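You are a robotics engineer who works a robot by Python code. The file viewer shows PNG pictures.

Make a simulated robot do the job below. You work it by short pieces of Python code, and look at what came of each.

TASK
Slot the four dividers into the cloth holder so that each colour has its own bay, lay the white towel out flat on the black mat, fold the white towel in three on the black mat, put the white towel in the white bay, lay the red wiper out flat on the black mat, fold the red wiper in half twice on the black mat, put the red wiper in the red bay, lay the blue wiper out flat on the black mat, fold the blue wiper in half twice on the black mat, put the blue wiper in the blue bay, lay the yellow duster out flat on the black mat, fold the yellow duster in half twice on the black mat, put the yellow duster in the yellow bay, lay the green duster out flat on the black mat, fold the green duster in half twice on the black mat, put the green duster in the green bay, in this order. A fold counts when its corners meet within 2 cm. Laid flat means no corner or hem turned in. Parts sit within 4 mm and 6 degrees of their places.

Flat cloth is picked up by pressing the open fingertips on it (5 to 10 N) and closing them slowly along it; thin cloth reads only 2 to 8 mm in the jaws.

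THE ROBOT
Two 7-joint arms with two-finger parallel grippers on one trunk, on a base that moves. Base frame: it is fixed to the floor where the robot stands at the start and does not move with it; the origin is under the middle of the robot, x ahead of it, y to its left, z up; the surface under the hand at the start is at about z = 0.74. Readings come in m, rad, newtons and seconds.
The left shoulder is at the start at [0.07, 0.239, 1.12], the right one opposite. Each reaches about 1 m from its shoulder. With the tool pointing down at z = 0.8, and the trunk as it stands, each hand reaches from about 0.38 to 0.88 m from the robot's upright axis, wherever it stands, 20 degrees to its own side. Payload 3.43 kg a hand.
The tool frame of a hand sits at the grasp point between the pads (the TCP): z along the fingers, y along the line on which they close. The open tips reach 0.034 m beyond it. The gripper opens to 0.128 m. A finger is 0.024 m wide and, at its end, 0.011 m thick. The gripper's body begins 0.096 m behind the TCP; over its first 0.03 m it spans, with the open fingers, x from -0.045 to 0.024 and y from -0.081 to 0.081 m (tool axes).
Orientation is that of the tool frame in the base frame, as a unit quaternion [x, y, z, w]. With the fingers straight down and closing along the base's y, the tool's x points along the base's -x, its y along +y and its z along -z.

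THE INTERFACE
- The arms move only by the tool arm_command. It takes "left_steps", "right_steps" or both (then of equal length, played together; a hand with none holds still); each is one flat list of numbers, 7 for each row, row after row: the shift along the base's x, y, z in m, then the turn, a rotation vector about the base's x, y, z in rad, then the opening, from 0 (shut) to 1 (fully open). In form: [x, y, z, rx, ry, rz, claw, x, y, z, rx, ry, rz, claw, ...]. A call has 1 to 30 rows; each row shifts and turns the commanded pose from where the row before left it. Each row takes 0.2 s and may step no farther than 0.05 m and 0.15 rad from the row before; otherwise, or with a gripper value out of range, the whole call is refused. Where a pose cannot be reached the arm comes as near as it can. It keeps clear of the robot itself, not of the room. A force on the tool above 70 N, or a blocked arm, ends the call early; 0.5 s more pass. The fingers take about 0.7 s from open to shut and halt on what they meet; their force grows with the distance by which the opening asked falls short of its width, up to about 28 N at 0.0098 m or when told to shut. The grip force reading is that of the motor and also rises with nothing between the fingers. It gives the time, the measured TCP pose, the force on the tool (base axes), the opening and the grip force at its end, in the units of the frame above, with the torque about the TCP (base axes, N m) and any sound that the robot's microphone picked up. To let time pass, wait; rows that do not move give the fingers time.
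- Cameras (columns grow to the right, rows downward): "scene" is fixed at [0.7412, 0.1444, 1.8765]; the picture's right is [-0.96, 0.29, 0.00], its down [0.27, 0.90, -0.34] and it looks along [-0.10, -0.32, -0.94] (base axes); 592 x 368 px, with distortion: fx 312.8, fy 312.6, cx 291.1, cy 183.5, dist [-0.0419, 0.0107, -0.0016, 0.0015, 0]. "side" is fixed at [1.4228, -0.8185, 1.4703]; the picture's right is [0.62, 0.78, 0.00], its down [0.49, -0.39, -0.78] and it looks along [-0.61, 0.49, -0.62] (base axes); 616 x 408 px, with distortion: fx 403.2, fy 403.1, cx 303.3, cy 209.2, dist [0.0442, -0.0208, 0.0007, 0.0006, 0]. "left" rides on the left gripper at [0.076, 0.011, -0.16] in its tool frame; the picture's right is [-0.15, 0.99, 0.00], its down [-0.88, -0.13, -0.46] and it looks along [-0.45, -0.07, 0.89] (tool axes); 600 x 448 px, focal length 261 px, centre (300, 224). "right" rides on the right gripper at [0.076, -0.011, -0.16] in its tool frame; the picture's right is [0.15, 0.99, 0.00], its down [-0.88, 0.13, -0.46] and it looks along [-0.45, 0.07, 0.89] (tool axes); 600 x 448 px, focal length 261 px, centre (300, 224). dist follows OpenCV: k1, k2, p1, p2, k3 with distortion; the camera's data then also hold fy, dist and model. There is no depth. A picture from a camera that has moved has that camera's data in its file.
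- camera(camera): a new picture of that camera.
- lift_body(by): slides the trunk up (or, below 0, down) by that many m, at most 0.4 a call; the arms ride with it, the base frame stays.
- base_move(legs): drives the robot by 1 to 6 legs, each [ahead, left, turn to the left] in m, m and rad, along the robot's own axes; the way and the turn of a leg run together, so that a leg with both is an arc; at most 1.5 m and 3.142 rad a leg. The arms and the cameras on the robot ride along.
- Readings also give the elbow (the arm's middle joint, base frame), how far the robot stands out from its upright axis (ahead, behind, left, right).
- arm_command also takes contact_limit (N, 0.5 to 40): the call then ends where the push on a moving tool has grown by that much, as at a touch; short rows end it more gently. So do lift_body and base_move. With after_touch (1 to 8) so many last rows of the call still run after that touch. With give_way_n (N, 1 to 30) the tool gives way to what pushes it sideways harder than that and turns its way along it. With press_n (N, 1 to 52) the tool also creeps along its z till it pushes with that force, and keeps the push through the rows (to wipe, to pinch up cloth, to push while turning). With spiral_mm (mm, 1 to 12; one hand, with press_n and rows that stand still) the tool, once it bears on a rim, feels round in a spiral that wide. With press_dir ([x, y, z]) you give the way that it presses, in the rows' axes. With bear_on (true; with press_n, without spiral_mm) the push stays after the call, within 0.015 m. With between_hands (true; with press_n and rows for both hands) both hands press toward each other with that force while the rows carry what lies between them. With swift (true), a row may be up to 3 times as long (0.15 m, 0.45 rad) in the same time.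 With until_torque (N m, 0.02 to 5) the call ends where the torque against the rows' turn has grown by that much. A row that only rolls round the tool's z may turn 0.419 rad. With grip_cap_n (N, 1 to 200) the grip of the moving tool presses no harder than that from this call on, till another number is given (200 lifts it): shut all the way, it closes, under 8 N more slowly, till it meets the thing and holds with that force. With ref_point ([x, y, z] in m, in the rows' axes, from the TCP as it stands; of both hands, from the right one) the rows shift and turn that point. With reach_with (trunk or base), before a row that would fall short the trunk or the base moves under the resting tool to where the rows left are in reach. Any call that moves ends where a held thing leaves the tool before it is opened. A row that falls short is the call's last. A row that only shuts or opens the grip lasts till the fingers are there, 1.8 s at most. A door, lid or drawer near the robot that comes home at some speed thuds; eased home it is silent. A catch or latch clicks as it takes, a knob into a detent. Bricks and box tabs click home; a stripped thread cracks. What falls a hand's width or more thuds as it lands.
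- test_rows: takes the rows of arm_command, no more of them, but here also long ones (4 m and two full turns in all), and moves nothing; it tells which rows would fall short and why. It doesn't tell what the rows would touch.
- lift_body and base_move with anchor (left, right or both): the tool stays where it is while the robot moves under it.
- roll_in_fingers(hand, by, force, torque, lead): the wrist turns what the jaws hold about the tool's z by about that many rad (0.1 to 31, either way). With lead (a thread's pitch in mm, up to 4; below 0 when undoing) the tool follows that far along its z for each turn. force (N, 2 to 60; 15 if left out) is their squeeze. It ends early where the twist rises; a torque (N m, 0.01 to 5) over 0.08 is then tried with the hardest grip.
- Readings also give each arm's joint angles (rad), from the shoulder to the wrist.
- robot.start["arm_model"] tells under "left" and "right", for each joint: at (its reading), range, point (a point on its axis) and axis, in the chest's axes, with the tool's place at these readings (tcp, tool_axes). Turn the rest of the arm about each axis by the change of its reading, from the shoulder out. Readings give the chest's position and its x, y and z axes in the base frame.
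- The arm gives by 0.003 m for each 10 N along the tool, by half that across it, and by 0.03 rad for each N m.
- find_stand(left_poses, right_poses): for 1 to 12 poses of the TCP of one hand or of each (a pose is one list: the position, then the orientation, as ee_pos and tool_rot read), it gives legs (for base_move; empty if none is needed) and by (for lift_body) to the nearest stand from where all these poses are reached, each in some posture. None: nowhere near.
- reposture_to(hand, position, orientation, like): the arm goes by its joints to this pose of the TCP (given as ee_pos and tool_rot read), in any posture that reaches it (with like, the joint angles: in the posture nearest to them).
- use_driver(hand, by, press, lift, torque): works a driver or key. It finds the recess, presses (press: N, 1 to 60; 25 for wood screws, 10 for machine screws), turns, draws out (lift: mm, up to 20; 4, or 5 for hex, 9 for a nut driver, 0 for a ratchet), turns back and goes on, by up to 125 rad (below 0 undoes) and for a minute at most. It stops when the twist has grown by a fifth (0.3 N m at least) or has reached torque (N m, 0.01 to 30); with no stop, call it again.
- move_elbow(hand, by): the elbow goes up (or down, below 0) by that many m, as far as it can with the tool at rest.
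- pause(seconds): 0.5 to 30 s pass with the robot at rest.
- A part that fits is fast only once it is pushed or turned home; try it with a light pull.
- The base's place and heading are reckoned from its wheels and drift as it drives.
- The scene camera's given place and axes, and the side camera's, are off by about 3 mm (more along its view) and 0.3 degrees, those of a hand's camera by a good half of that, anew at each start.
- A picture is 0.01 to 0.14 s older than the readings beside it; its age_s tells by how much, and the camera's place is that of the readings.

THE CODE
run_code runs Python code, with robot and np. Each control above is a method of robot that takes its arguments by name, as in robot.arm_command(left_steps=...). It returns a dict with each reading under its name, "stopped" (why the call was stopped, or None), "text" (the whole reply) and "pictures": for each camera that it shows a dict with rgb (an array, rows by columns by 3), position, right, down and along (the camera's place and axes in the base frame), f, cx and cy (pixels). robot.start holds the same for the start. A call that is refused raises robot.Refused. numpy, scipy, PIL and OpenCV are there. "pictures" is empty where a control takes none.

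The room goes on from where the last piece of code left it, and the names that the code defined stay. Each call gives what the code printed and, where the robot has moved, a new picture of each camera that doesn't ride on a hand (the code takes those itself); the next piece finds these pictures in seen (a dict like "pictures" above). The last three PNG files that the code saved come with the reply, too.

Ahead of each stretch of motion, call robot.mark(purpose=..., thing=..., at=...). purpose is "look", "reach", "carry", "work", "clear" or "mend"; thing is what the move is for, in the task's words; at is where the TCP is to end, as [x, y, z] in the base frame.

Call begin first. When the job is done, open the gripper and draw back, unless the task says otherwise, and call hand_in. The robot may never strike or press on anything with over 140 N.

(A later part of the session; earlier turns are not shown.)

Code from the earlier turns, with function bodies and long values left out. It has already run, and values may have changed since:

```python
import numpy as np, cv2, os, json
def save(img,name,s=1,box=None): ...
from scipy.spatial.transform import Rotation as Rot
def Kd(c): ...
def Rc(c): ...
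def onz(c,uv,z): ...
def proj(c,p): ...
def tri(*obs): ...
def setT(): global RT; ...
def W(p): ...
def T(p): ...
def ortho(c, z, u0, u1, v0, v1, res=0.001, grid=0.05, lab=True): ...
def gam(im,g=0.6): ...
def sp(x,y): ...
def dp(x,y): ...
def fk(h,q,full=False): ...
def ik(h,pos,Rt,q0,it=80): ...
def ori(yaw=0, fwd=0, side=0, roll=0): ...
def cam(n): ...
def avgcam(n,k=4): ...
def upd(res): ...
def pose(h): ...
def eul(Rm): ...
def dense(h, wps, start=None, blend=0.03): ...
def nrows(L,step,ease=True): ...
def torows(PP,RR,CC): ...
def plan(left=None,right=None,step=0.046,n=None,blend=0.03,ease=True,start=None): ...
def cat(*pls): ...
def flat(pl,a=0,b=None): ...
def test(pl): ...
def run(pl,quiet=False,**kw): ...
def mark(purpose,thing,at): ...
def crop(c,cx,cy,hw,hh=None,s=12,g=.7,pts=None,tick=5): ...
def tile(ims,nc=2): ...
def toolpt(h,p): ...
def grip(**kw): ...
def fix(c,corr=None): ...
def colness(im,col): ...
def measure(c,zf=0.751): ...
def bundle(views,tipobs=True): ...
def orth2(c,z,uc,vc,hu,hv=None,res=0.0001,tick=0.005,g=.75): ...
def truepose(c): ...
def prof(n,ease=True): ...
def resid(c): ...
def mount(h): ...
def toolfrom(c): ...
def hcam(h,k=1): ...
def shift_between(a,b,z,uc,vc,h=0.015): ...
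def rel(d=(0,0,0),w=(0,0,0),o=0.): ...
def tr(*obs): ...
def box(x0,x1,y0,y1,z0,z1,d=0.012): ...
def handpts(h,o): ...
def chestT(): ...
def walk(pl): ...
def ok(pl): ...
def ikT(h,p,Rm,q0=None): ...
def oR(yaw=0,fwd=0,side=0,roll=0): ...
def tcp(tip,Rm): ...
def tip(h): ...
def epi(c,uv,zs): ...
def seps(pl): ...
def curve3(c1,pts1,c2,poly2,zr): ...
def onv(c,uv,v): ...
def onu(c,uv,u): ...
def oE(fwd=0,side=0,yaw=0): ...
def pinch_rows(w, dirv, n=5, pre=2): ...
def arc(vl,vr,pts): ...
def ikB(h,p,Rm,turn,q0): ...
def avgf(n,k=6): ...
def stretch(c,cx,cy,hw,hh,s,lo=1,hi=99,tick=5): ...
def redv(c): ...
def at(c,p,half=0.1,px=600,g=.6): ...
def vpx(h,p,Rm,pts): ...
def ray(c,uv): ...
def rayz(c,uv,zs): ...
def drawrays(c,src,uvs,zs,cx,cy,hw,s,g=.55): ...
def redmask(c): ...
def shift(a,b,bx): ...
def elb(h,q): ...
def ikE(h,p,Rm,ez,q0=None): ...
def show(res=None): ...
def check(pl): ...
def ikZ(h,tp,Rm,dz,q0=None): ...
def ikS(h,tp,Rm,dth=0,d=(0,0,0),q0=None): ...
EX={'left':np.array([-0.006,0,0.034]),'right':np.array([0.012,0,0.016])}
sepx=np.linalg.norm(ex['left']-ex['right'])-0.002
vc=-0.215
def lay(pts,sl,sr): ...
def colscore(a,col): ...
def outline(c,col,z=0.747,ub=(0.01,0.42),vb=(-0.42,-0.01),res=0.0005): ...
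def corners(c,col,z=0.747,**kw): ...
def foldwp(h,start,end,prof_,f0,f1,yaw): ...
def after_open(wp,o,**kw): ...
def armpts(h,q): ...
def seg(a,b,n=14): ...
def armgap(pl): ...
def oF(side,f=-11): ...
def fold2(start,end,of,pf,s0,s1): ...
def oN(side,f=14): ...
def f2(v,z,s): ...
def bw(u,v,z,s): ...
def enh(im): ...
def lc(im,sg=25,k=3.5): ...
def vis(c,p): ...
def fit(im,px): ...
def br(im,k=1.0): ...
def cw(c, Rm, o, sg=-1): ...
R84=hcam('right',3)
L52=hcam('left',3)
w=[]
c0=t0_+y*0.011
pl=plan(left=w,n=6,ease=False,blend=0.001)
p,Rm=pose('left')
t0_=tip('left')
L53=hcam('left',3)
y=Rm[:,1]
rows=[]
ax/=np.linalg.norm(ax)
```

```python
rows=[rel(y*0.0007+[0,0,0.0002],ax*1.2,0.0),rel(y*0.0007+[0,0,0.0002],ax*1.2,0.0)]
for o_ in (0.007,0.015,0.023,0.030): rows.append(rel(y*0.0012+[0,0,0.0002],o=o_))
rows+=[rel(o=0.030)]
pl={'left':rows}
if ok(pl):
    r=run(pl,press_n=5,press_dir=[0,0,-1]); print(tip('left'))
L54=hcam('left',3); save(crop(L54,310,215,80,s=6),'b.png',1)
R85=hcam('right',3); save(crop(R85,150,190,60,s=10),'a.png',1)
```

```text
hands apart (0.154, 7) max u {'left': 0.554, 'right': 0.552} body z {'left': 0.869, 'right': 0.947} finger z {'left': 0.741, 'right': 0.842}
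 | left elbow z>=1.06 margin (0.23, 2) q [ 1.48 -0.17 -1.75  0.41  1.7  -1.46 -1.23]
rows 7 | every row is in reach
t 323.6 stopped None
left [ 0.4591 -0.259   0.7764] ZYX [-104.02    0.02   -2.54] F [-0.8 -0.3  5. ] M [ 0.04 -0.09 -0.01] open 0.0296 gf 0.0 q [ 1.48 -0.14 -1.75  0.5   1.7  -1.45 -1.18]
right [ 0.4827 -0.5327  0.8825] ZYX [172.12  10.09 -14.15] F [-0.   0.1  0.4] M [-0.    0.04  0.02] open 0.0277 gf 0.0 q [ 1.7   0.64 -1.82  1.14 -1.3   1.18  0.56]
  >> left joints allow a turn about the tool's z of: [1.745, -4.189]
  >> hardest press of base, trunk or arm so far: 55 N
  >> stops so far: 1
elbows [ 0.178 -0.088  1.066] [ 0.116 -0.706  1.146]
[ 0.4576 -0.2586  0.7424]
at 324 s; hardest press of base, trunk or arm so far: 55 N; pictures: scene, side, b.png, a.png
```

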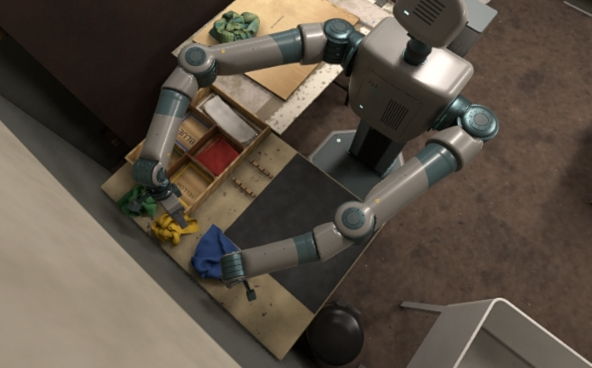

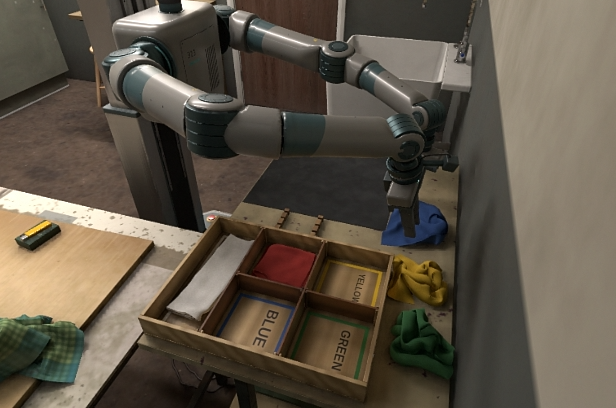

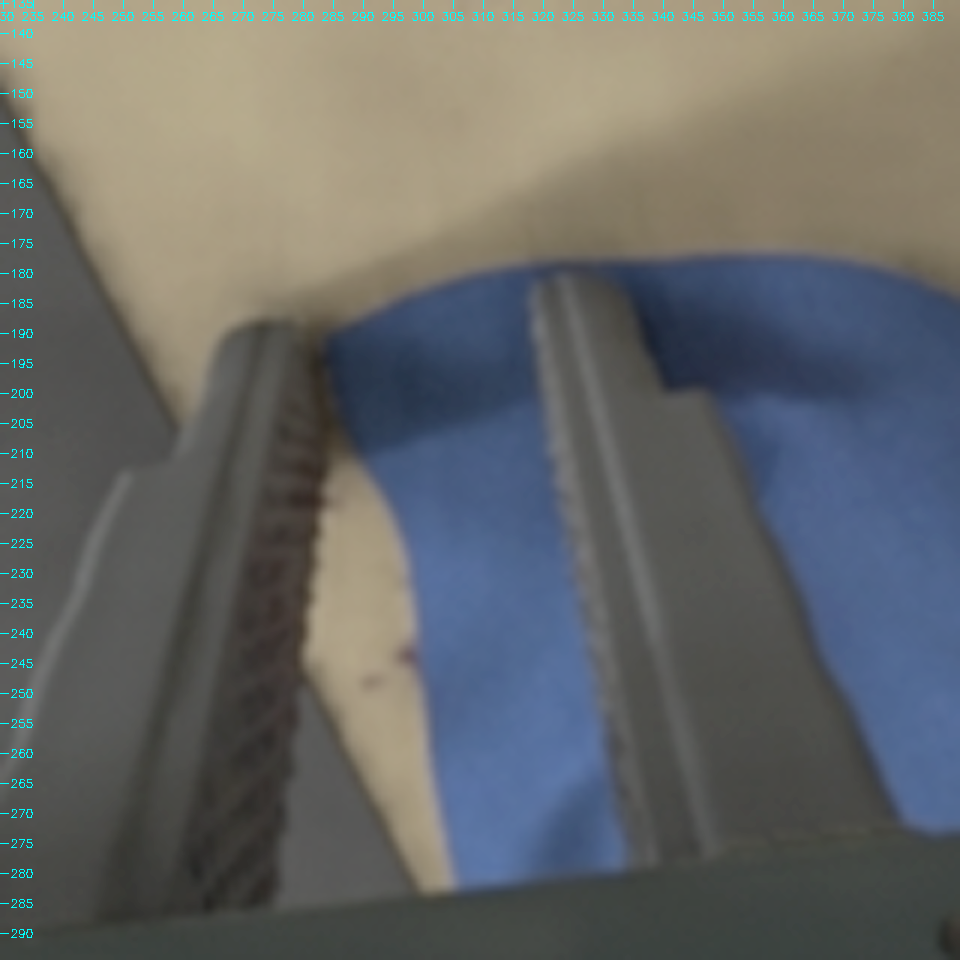

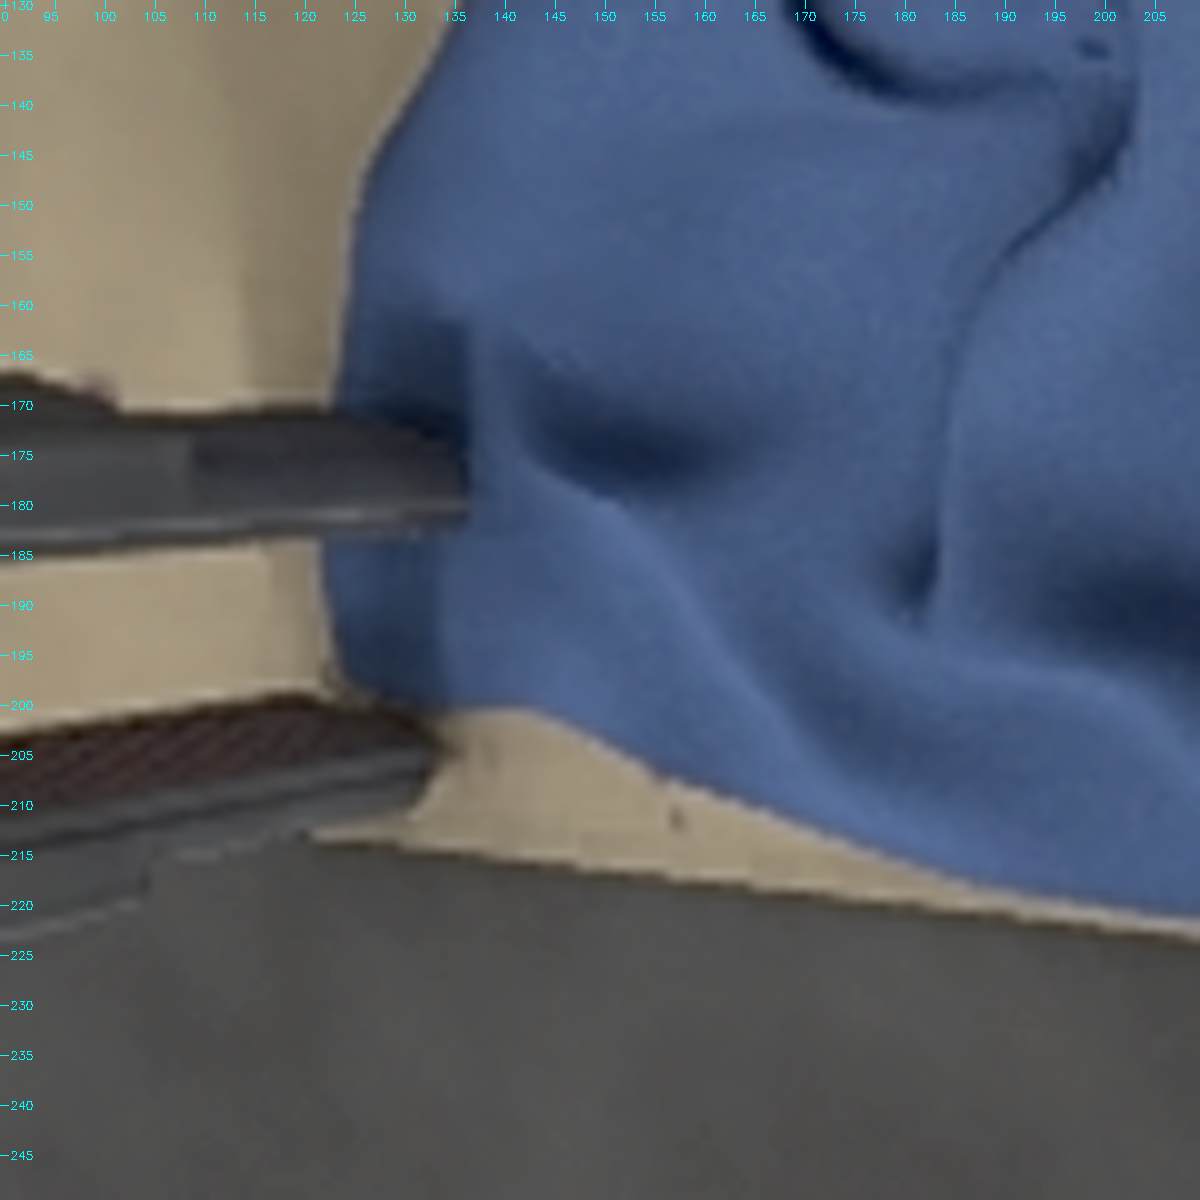

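```python
p,Rm=pose('left'); y=Rm[:,1].copy(); y[2]=0; y/=np.linalg.norm(y)
rows=[rel(-y*0.0013+[0,0,-0.0007],-ax*2.15,0.030)]*2+pinch_rows(0.030,-y,n=6,pre=2)
r=run({'left':rows},press_n=7,press_dir=[0,0,-1]); print(tip('left'))
L55=hcam('left',3); save(crop(L55,310,215,80,s=6),'b.png',1)
R86=hcam('right',3); save(crop(R86,200,190,100,s=6),'a.png',1)
```

```text
t 331.1 stopped None
left [ 0.4446 -0.2555  0.7742] ZYX [-103.87   -0.13    2.2 ] F [ 1.1 -0.5  7.1] M [-0.04 -0.07  0.  ] open 0.0056 gf 4.1 q [ 1.51  0.01 -1.76  0.85  1.63 -1.35 -0.96]
right [ 0.4826 -0.5326  0.8826] ZYX [172.12  10.09 -14.15] F [ 0.2  1.  -0.1] M [-0.01 -0.01 -0.03] open 0.0277 gf 0.1 q [ 1.7   0.64 -1.82  1.14 -1.3   1.18  0.56]
  >> left joints allow a turn about the tool's z of: [1.92, -4.014]
  >> hardest press of base, trunk or arm so far: 55 N
  >> stops so far: 1
elbows [ 0.188 -0.026  1.07 ] [ 0.116 -0.706  1.146]
[ 0.4458 -0.2559  0.7402]
at 331 s; hardest press of base, trunk or arm so far: 55 N; pictures: scene, side, b.png, a.png
```

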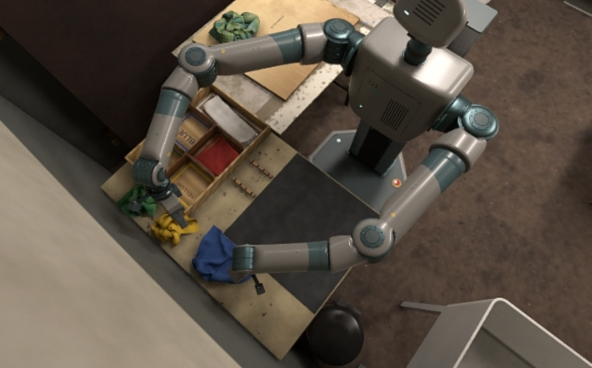

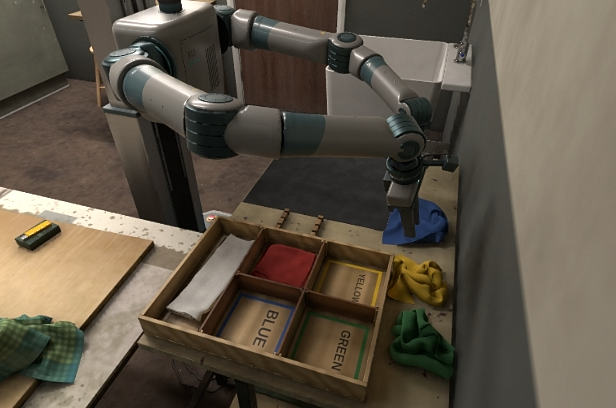

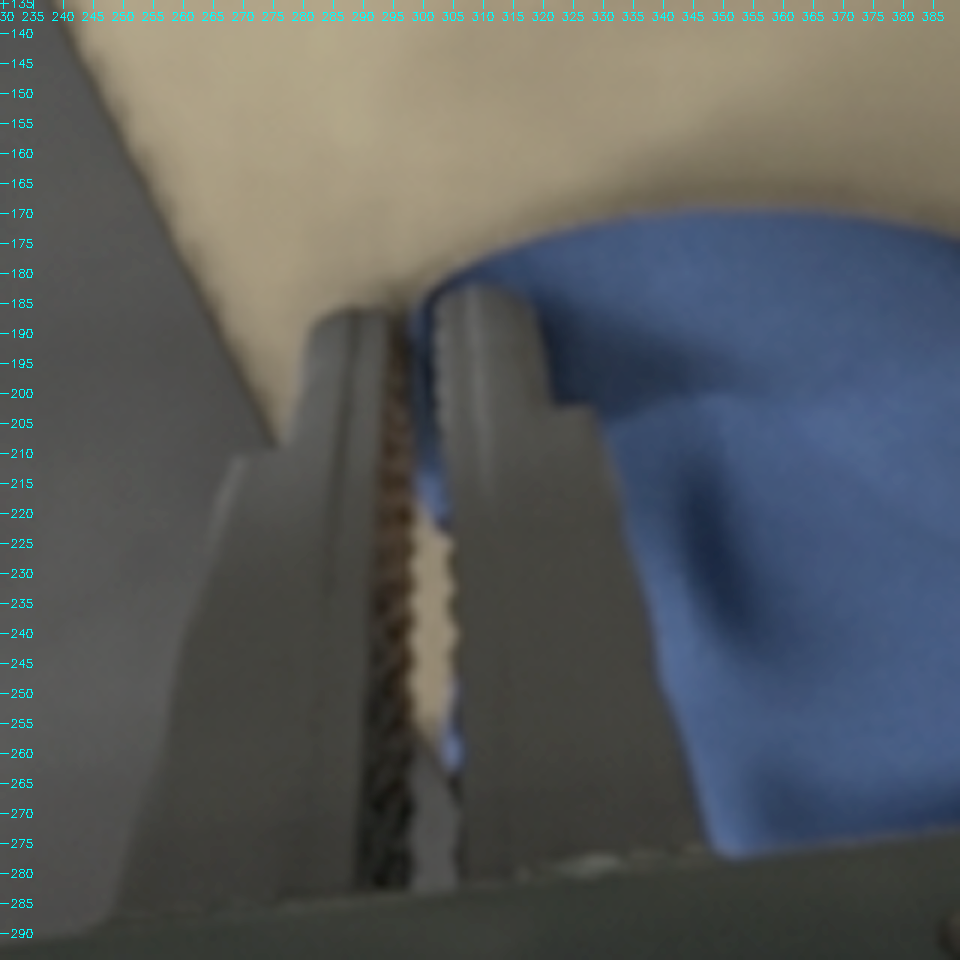

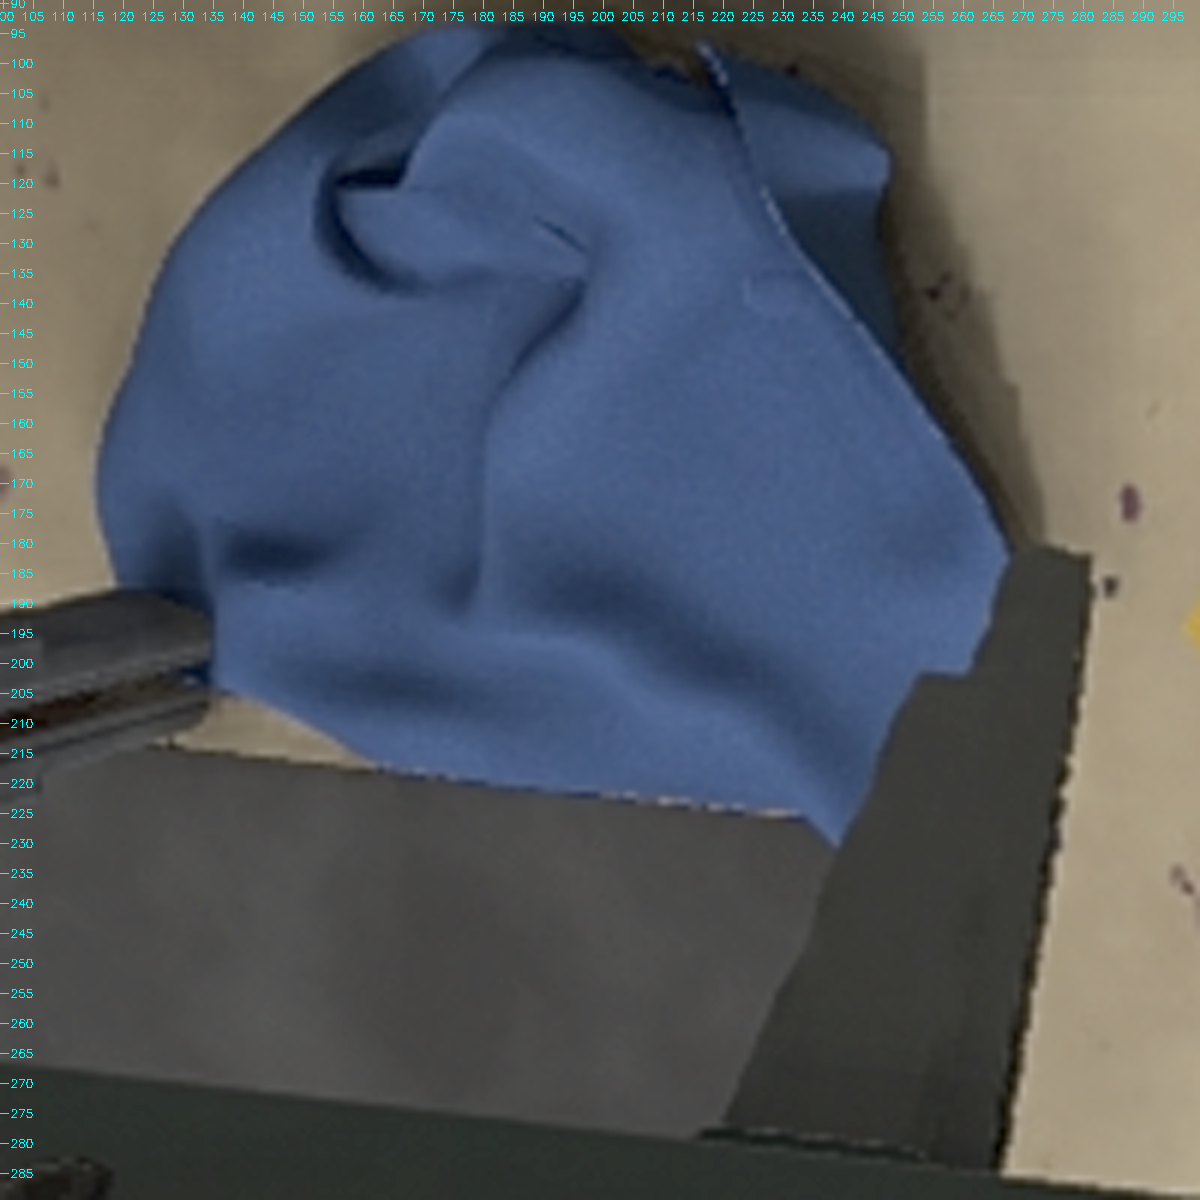

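```python
Rm=oE(2,0,-6)
pl=plan(right=[(tcp((0.44,-0.485,0.81),ori(-5,4,4,-115)),ori(-5,4,4,-115),0.028),(tcp((0.425,-0.462,0.770),Rm),Rm,0.028)])
N=len(pl['right'])
pl['left']=[rel((0,0,0.003),o=0)]*5+[rel(o=0)]*(N-5)
if ok(pl):
    mark('reach','blue wiper',(0.425,-0.462,0.804))
    run(pl)
L56=hcam('left',3); save(crop(L56,310,215,80,s=6),'b.png',1)
R87=hcam('right',3); save(crop(R87,300,200,90,s=8),'a.png',1)
```

```text
hands apart (0.052, 14) max u {'left': 0.529, 'right': 0.553} body z {'left': 0.867, 'right': 0.897} finger z {'left': 0.74, 'right': 0.769}
 | right elbow z>=1.12 margin (0.7, 3) q [ 1.62  0.5  -1.87  1.25 -1.47  1.31 -0.74] | left elbow z>=1.07 margin (0.39, 2) q [ 1.52 -0.   -1.75  0.83  1.64 -1.37 -0.98]
rows 14 | every row is in reach
t 335.3 stopped None
left [ 0.4448 -0.255   0.7858] ZYX [-104.02   -0.07    1.88] F [0.5 0.4 0.2] M [-0.02  0.01 -0.01] open 0.0016 gf 27.9 q [ 1.53  0.02 -1.75  0.87  1.63 -1.38 -0.96]
right [ 0.4232 -0.4607  0.8044] ZYX [-96.07   0.15   1.79] F [0.1 0.4 0.2] M [ 0.02 -0.01  0.04] open 0.0277 gf 0.1 q [ 1.64  0.51 -1.88  1.28 -1.46  1.31 -0.72]
  >> left joints allow a turn about the tool's z of: [1.92, -4.014]
  >> right joints allow a turn about the tool's z of: [3.665, -2.269]
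  >> hardest press of base, trunk or arm so far: 55 N
  >> stops so far: 1
elbows [ 0.191 -0.025  1.078] [ 0.146 -0.658  1.12 ]
at 335 s; hardest press of base, trunk or arm so far: 55 N; pictures: scene, side, b.png, a.png
```

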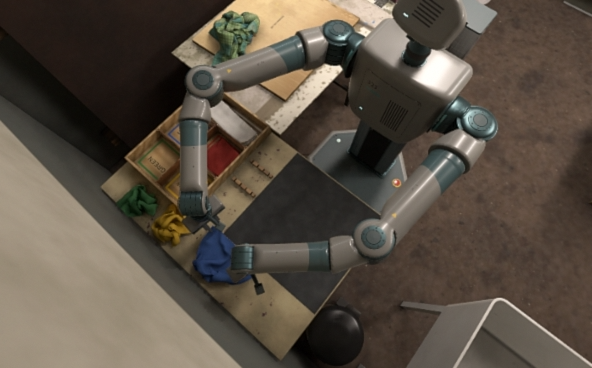

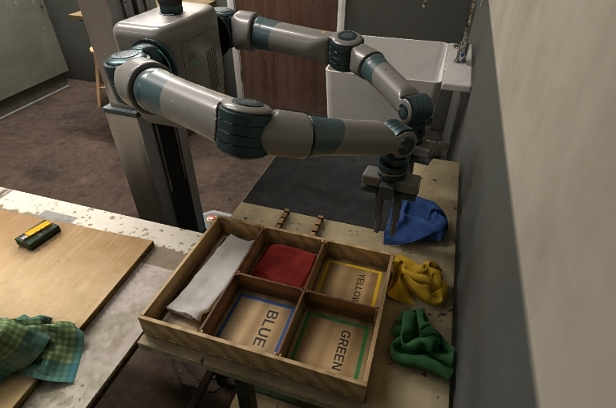

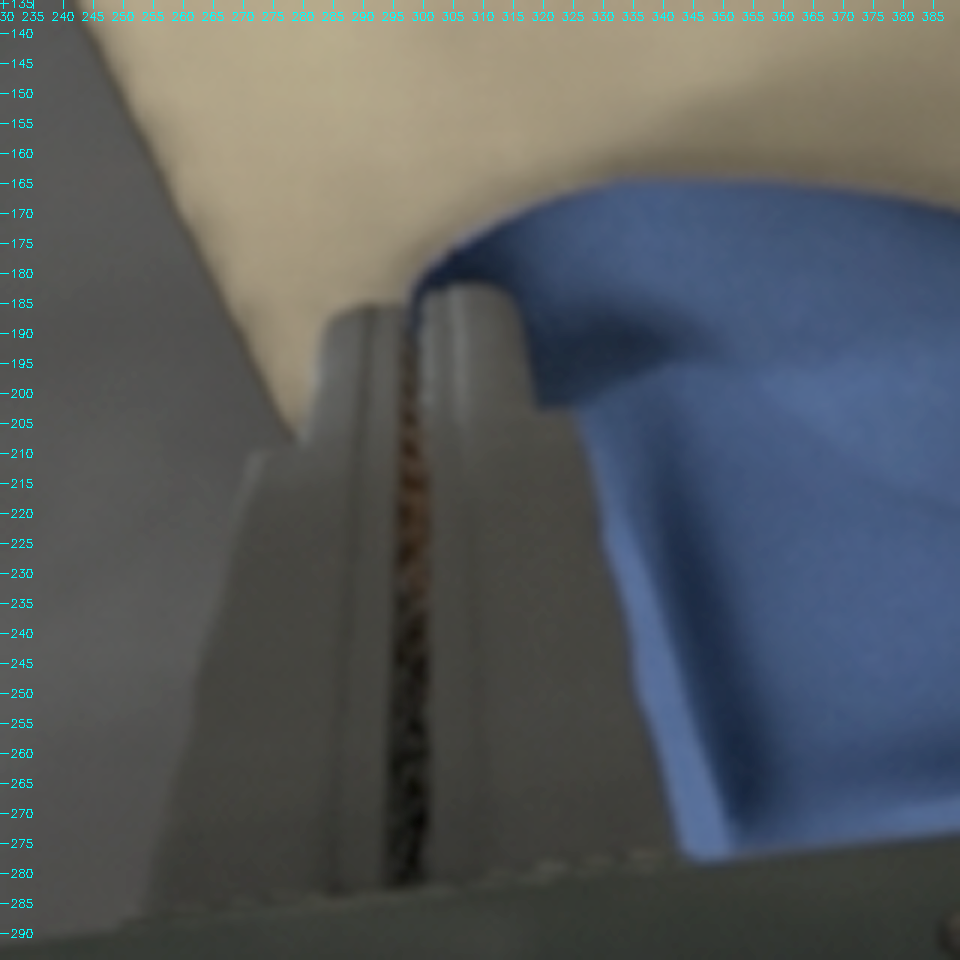

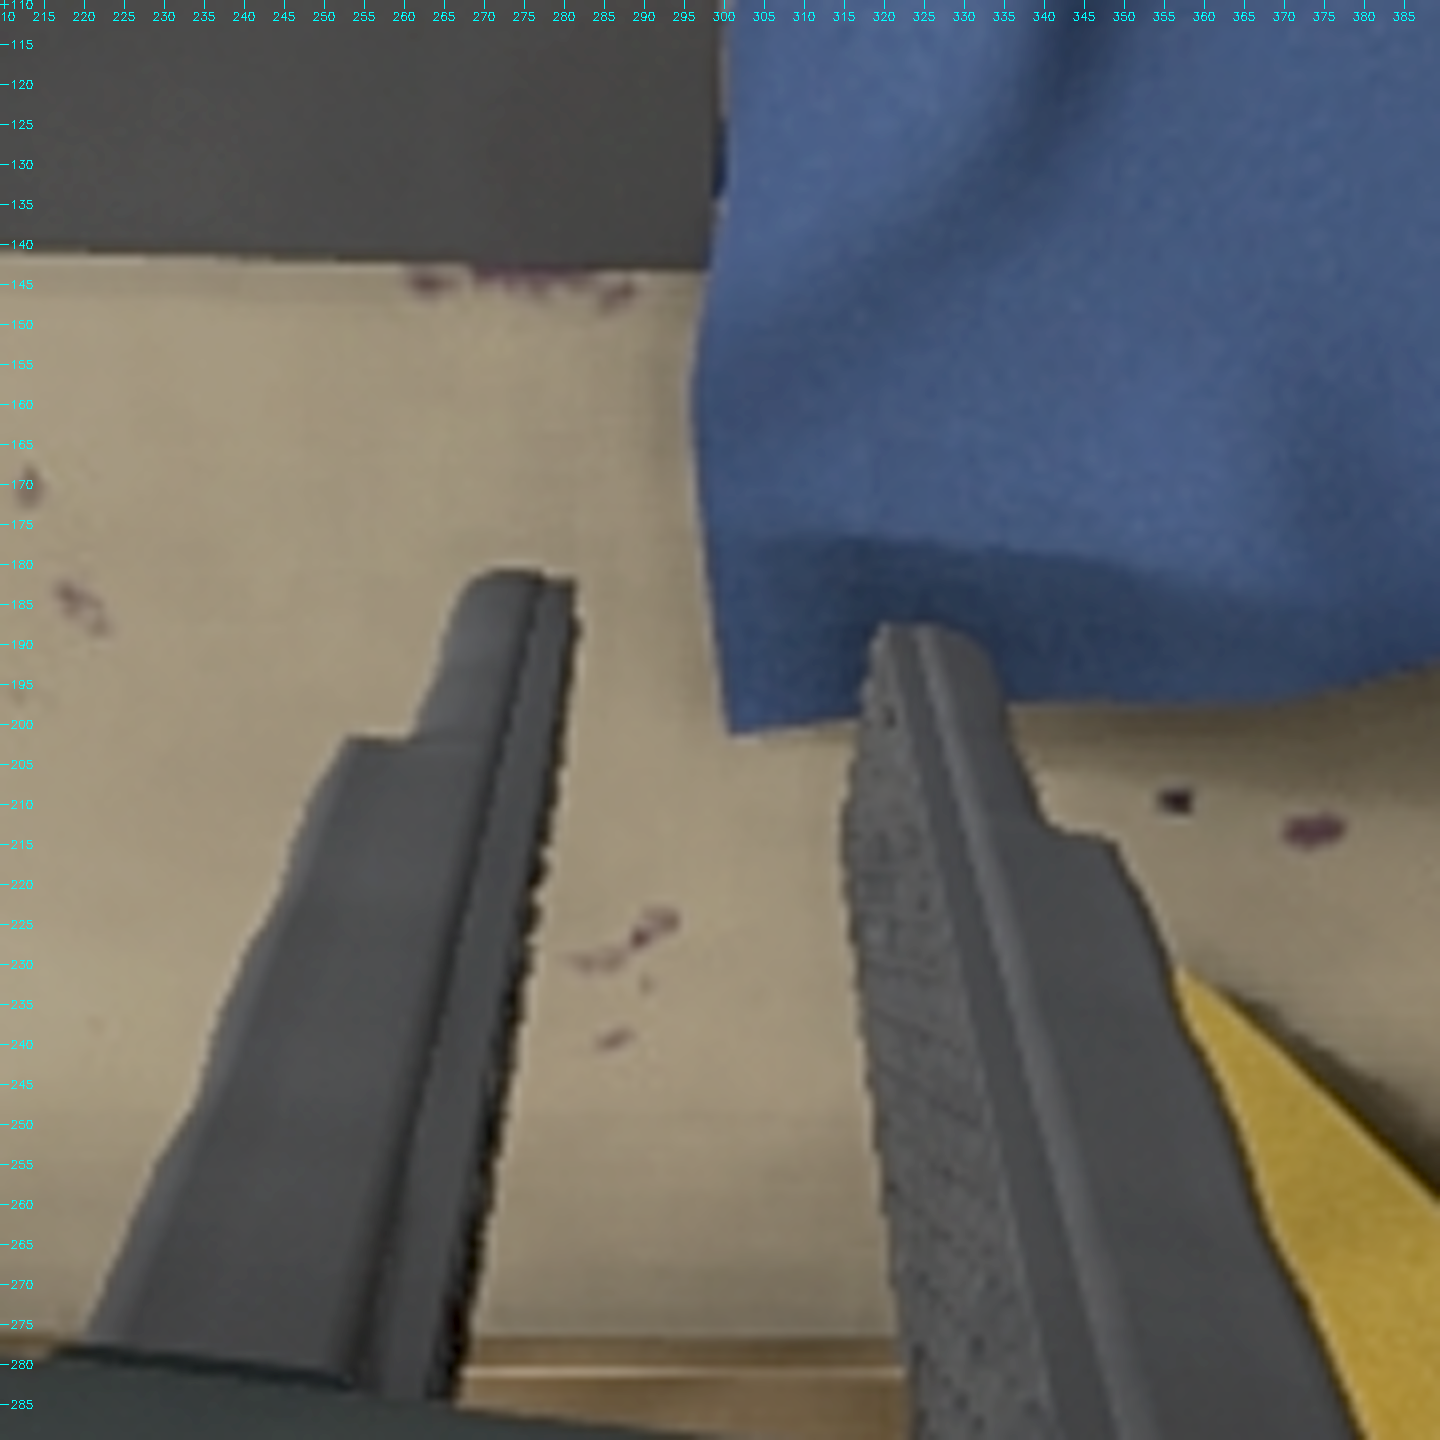

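```python
for uv in ((300.5,201.5),(297.5,180),(296,160),(298.5,143),(317,199.5),(336,197.5),(365,198)): print(uv,T(onz(fix(R87),uv,0.742)),T(onz(fix(R87),uv,0.748)))
print(tip('right'))
print('mat',T(onz(fix(R87),(270,142.5),0.743)))
```

```text
(300.5, 201.5) [ 0.4284 -0.4764  0.742 ] [ 0.428 -0.474  0.748]
(297.5, 180) [ 0.4248 -0.4562  0.742 ] [ 0.4246 -0.4543  0.748 ]
(296, 160) [ 0.4229 -0.4388  0.742 ] [ 0.4227 -0.4373  0.748 ]
(298.5, 143) [ 0.4244 -0.4248  0.742 ] [ 0.4242 -0.4237  0.748 ]
(317, 199.5) [ 0.4433 -0.4741  0.742 ] [ 0.4426 -0.4716  0.748 ]
(336, 197.5) [ 0.4605 -0.4716  0.742 ] [ 0.4593 -0.4693  0.748 ]
(365, 198) [ 0.4872 -0.4714  0.742 ] [ 0.4853 -0.469   0.748 ]
[ 0.4242 -0.4608  0.7704]
mat [ 0.4012 -0.425   0.743 ]
at 335 s; hardest press of base, trunk or arm so far: 55 N; pictures: none, as the robot has not moved
```

```python
Rm=oE(2,0,8)
pl=plan(right=[(tcp((0.437,-0.4605,0.756),Rm),Rm,0.032),(tcp((0.4375,-0.4605,0.745),Rm),Rm,0.032)],step=0.014,blend=0.005)
if ok(pl):
    mark('reach','blue wiper',(0.436,-0.4605,0.776))
    run(pl,quiet=True)
    r=run({'right':[rel(o=0.032)]*3},press_n=6.5)
    print(tip('right'))
R88=hcam('right',3); save(crop(R88,300,200,70,s=8),'a.png',1)
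```

```text
hands apart (0.051, 2) max u {'left': 0.529, 'right': 0.521} body z {'left': 0.879, 'right': 0.872} finger z {'left': 0.751, 'right': 0.744}
 | right elbow z>=1.10 margin (0.69, 3) q [ 1.59  0.47 -1.87  1.17 -1.46  1.28 -1.03]
rows 9 | every row is in reach
t 338.6 stopped None
left [ 0.4444 -0.2551  0.7863] ZYX [-103.86   -0.01    1.97] F [-1.1  0.5  0. ] M [ 0.01 -0.03 -0.03] open 0.0016 gf 28.0 q [ 1.53  0.02 -1.75  0.87  1.63 -1.38 -0.96]
right [ 0.4369 -0.4612  0.7747] ZYX [-82.07  -0.09   2.3 ] F [-0.2 -1.1  6.5] M [-0.09  0.19  0.01] open 0.0313 gf 0.1 q [ 1.58  0.48 -1.87  1.2  -1.48  1.27 -1.01]
  >> right joints allow a turn about the tool's z of: [4.014, -1.92]
  >> hardest press of base, trunk or arm so far: 55 N
  >> stops so far: 1
elbows [ 0.191 -0.025  1.078] [ 0.152 -0.646  1.101]
[ 0.4383 -0.461   0.7407]
at 339 s; hardest press of base, trunk or arm so far: 55 N; pictures: scene, side, a.png
```

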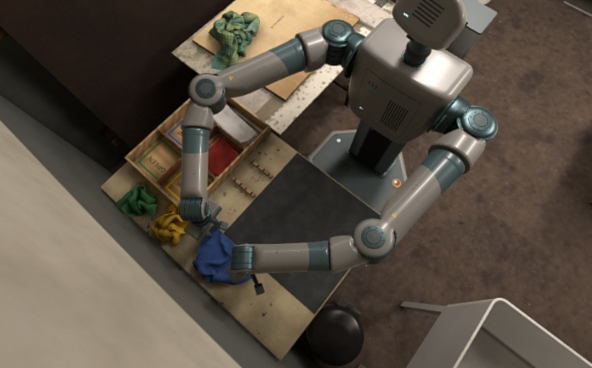

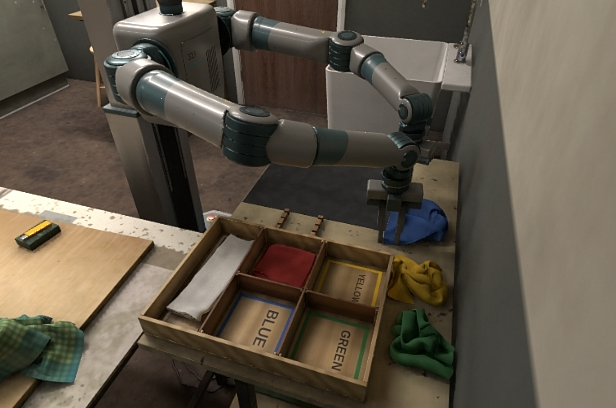

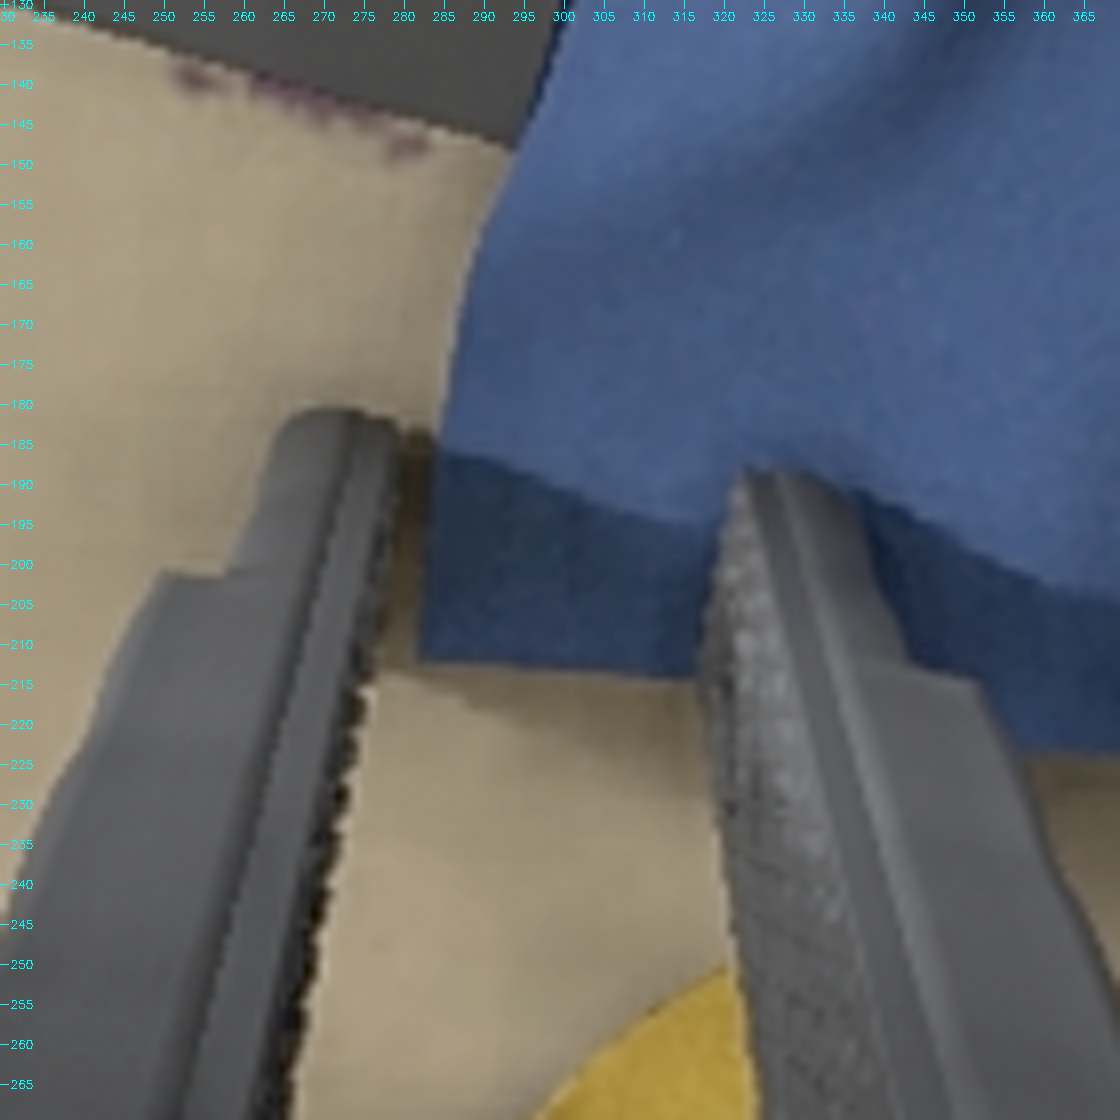

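```python
p,Rm=pose('right'); y=Rm[:,1].copy(); y[2]=0; y/=np.linalg.norm(y); ax=np.cross([0,0,1],y)
rows=[rel(y*0.0007+[0,0,-0.0003],ax*1.3,0.032)]+pinch_rows(0.032,-y,n=6,pre=1)
r=run({'right':rows},press_n=7); print(tip('right'))
R89=hcam('right',3); save(crop(R89,300,200,70,s=8),'a.png',1)
```

```text
t 345.6 stopped None
left [ 0.4448 -0.2548  0.7859] ZYX [-103.86   -0.08    1.88] F [ 0.3 -0.4  0.2] M [-0.02  0.02  0.02] open 0.0016 gf 27.6 q [ 1.53  0.01 -1.75  0.86  1.63 -1.38 -0.96]
right [ 0.423  -0.4629  0.7763] ZYX [-81.81   0.2    1.29] F [0.2 1.6 5.9] M [ 0.04 -0.07  0.  ] open 0.0075 gf 9.5 q [ 1.59  0.5  -1.86  1.25 -1.48  1.29 -0.99]
  >> right joints allow a turn about the tool's z of: [4.014, -1.92]
  >> hardest press of base, trunk or arm so far: 55 N
  >> stops so far: 1
elbows [ 0.191 -0.025  1.078] [ 0.147 -0.652  1.1  ]
[ 0.4238 -0.4627  0.7423]
at 346 s; hardest press of base, trunk or arm so far: 55 N; pictures: scene, side, a.png
```

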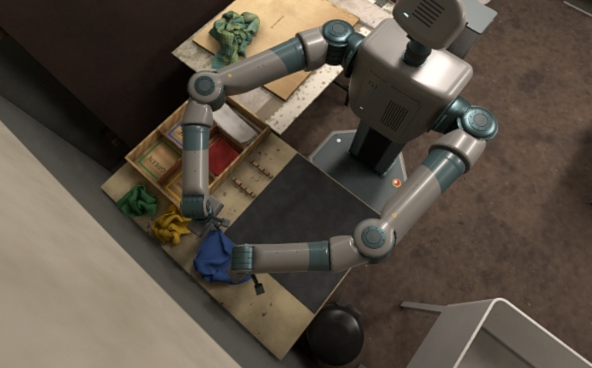

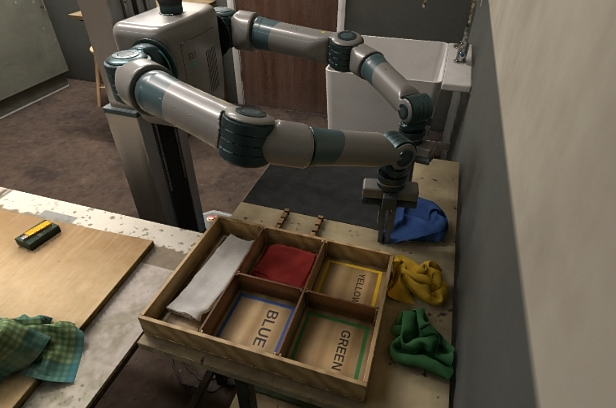

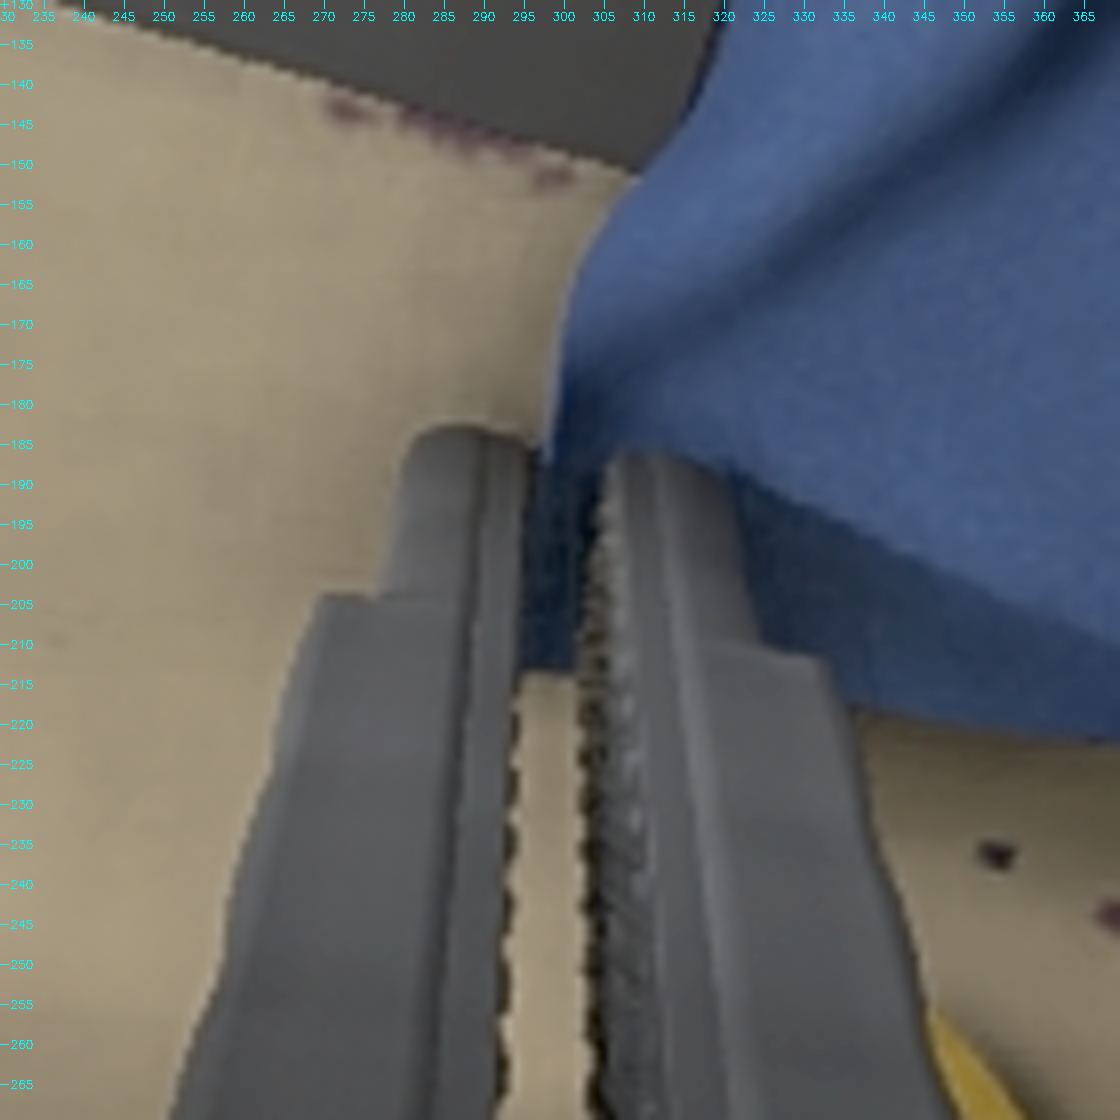

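```python
mark('carry','blue wiper',(0.423,-0.463,0.79))
r=run({'right':[rel((0,0,0.003),o=0)]*5}); print(tip('right'),tip('left'))
R90=hcam('right',3); save(crop(R90,300,200,70,s=8),'a.png',1)
print(EX,sepx,vc)
```

```text
t 347.0 stopped None
left [ 0.4449 -0.2552  0.7858] ZYX [-103.86   -0.08    1.88] F [-0.1 -0.   0.2] M [ 0.02 -0.04  0.  ] open 0.0016 gf 27.9 q [ 1.53  0.02 -1.75  0.87  1.63 -1.38 -0.96]
right [ 0.4236 -0.4639  0.786 ] ZYX [-81.92  -0.09   0.92] F [-0.9 -0.3 -0.2] M [ 0.03  0.03 -0.05] open 0.0016 gf 28.0 q [ 1.61  0.5  -1.86  1.25 -1.47  1.31 -0.98]
  >> right joints allow a turn about the tool's z of: [4.014, -1.92]
  >> hardest press of base, trunk or arm so far: 55 N
  >> stops so far: 1
elbows [ 0.191 -0.025  1.078] [ 0.146 -0.653  1.106]
[ 0.4241 -0.4639  0.752 ] [ 0.4459 -0.2556  0.7518]
{'left': array([-0.006,  0.   ,  0.034]), 'right': array([0.012, 0.   , 0.016])} 0.2091375037825672 -0.215
at 347 s; hardest press of base, trunk or arm so far: 55 N; pictures: scene, side, a.png
```

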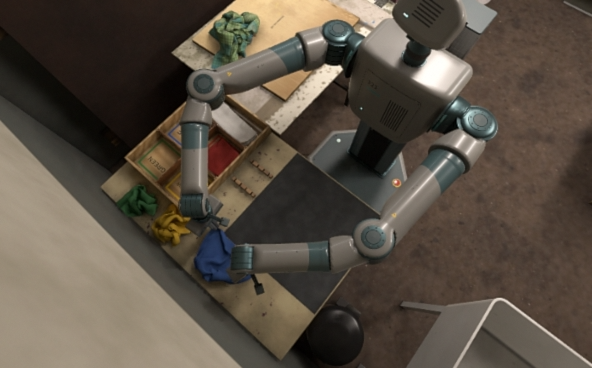

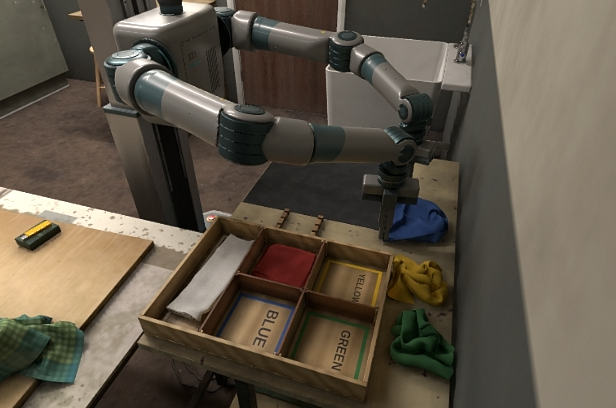

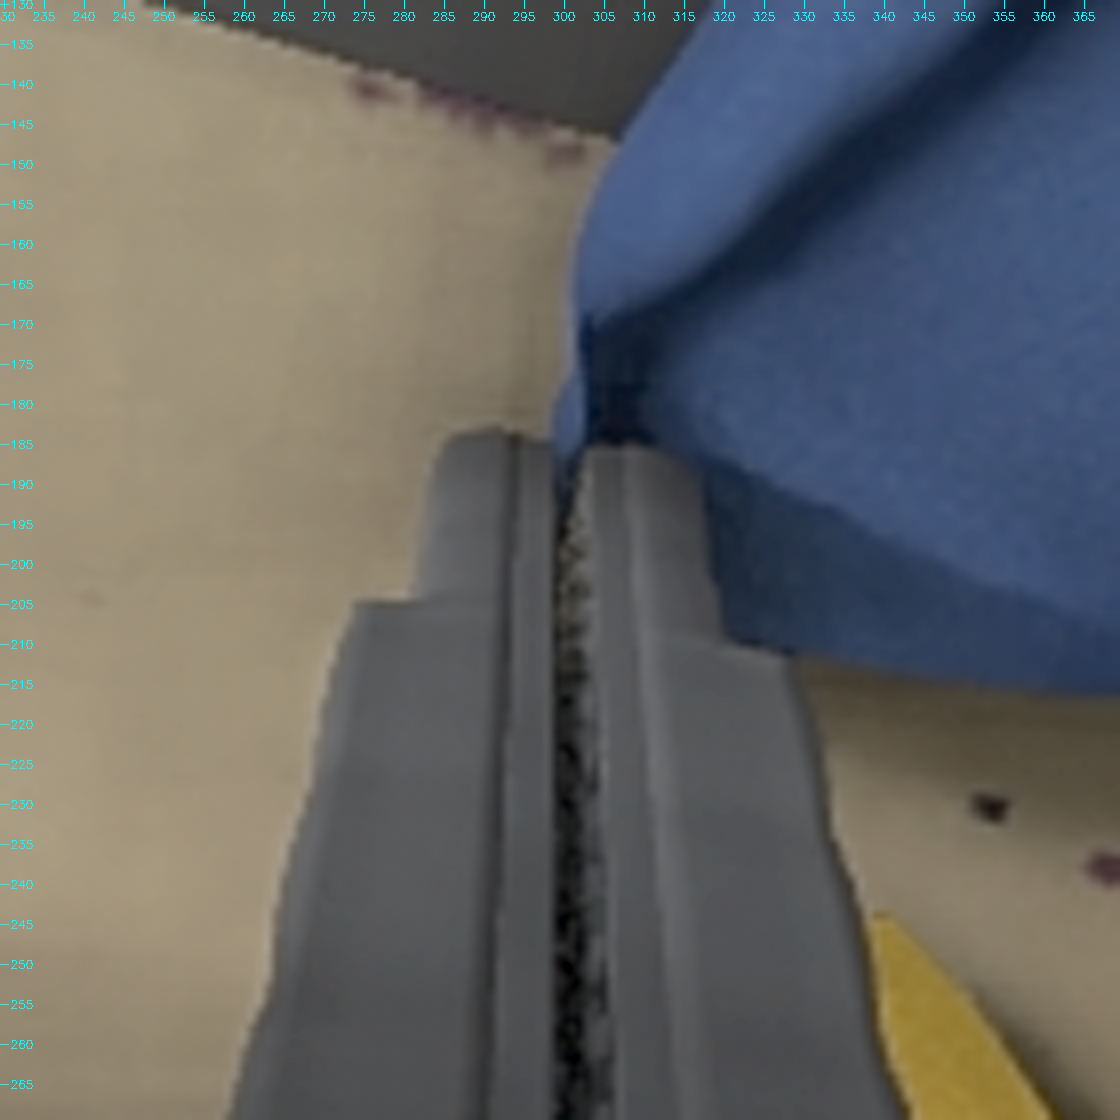

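```python
def two(pts,sep,o=0):
    # pts: (u,vc,z,fwd) of the middle between both fingertips
    out={}
    for h,sg in (('left',1),('right',-1)):
        out[h]=[(tcp((u,v+sg*sep/2,z),oE(f,0,0)),oE(f,0,0),o) for u,v,z,f in pts]
    return out
wp=two([(0.425,-0.335,0.83,8),(0.41,-0.28,0.94,16),(0.395,-0.215,1.035,20)],0.209)
pl=plan(**wp,step=0.032,blend=0.04)
print(seps(pl))
if ok(pl):
    mark('carry','blue wiper',(0.384,-0.215,1.067))
    run(pl)
L57=hcam('left',2); R91=hcam('right',2)
save(tile([L57['rgb'],R91['rgb']]) if False else np.hstack([L57['rgb'],R91['rgb']]),'a.png',1.5)
SD=avgcam('side',3); save(at(SD,(0.39,-0.215,0.9),0.25,800),'b.png',1)
```

```text
[0.209 0.209 0.208 0.207 0.207 0.207 0.208 0.208 0.208 0.208 0.209 0.209 0.209]
hands apart (0.053, 5) max u {'left': 0.53, 'right': 0.511} body z {'left': 0.879, 'right': 0.881} finger z {'left': 0.751, 'right': 0.752}
 | left elbow z>=1.07 margin (0.4, 2) q [ 1.97  0.49 -1.67  1.6   1.61 -1.49 -0.46] | right elbow z>=1.10 margin (0.57, 6) q [ 2.01  0.39 -1.74  1.55 -1.48  1.44 -0.43]
rows 12 | every row is in reach
t 350.9 stopped None
left [ 0.3823 -0.1089  1.0675] ZYX [-90.42   0.06  19.9 ] F [ 0.5  0.3 -0.7] M [-0.01  0.04 -0.03] open 0.0016 gf 27.9 q [ 1.97  0.49 -1.66  1.61  1.61 -1.5  -0.46]
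right [ 0.3834 -0.3205  1.0688] ZYX [-90.09   0.16  19.93] F [ 0.3 -1.2 -0.3] M [-0.01  0.06 -0.02] open 0.0016 gf 27.5 q [ 2.02  0.4  -1.73  1.57 -1.48  1.45 -0.42]
  >> left joints allow a turn about the tool's z of: [2.443, -3.491]
  >> right joints allow a turn about the tool's z of: [3.491, -2.443]
  >> hardest press of base, trunk or arm so far: 55 N
  >> stops so far: 1
elbows [0.124 0.18  1.252] [ 0.127 -0.611  1.272]
at 352 s; hardest press of base, trunk or arm so far: 55 N; pictures: scene, side, a.png, b.png
```

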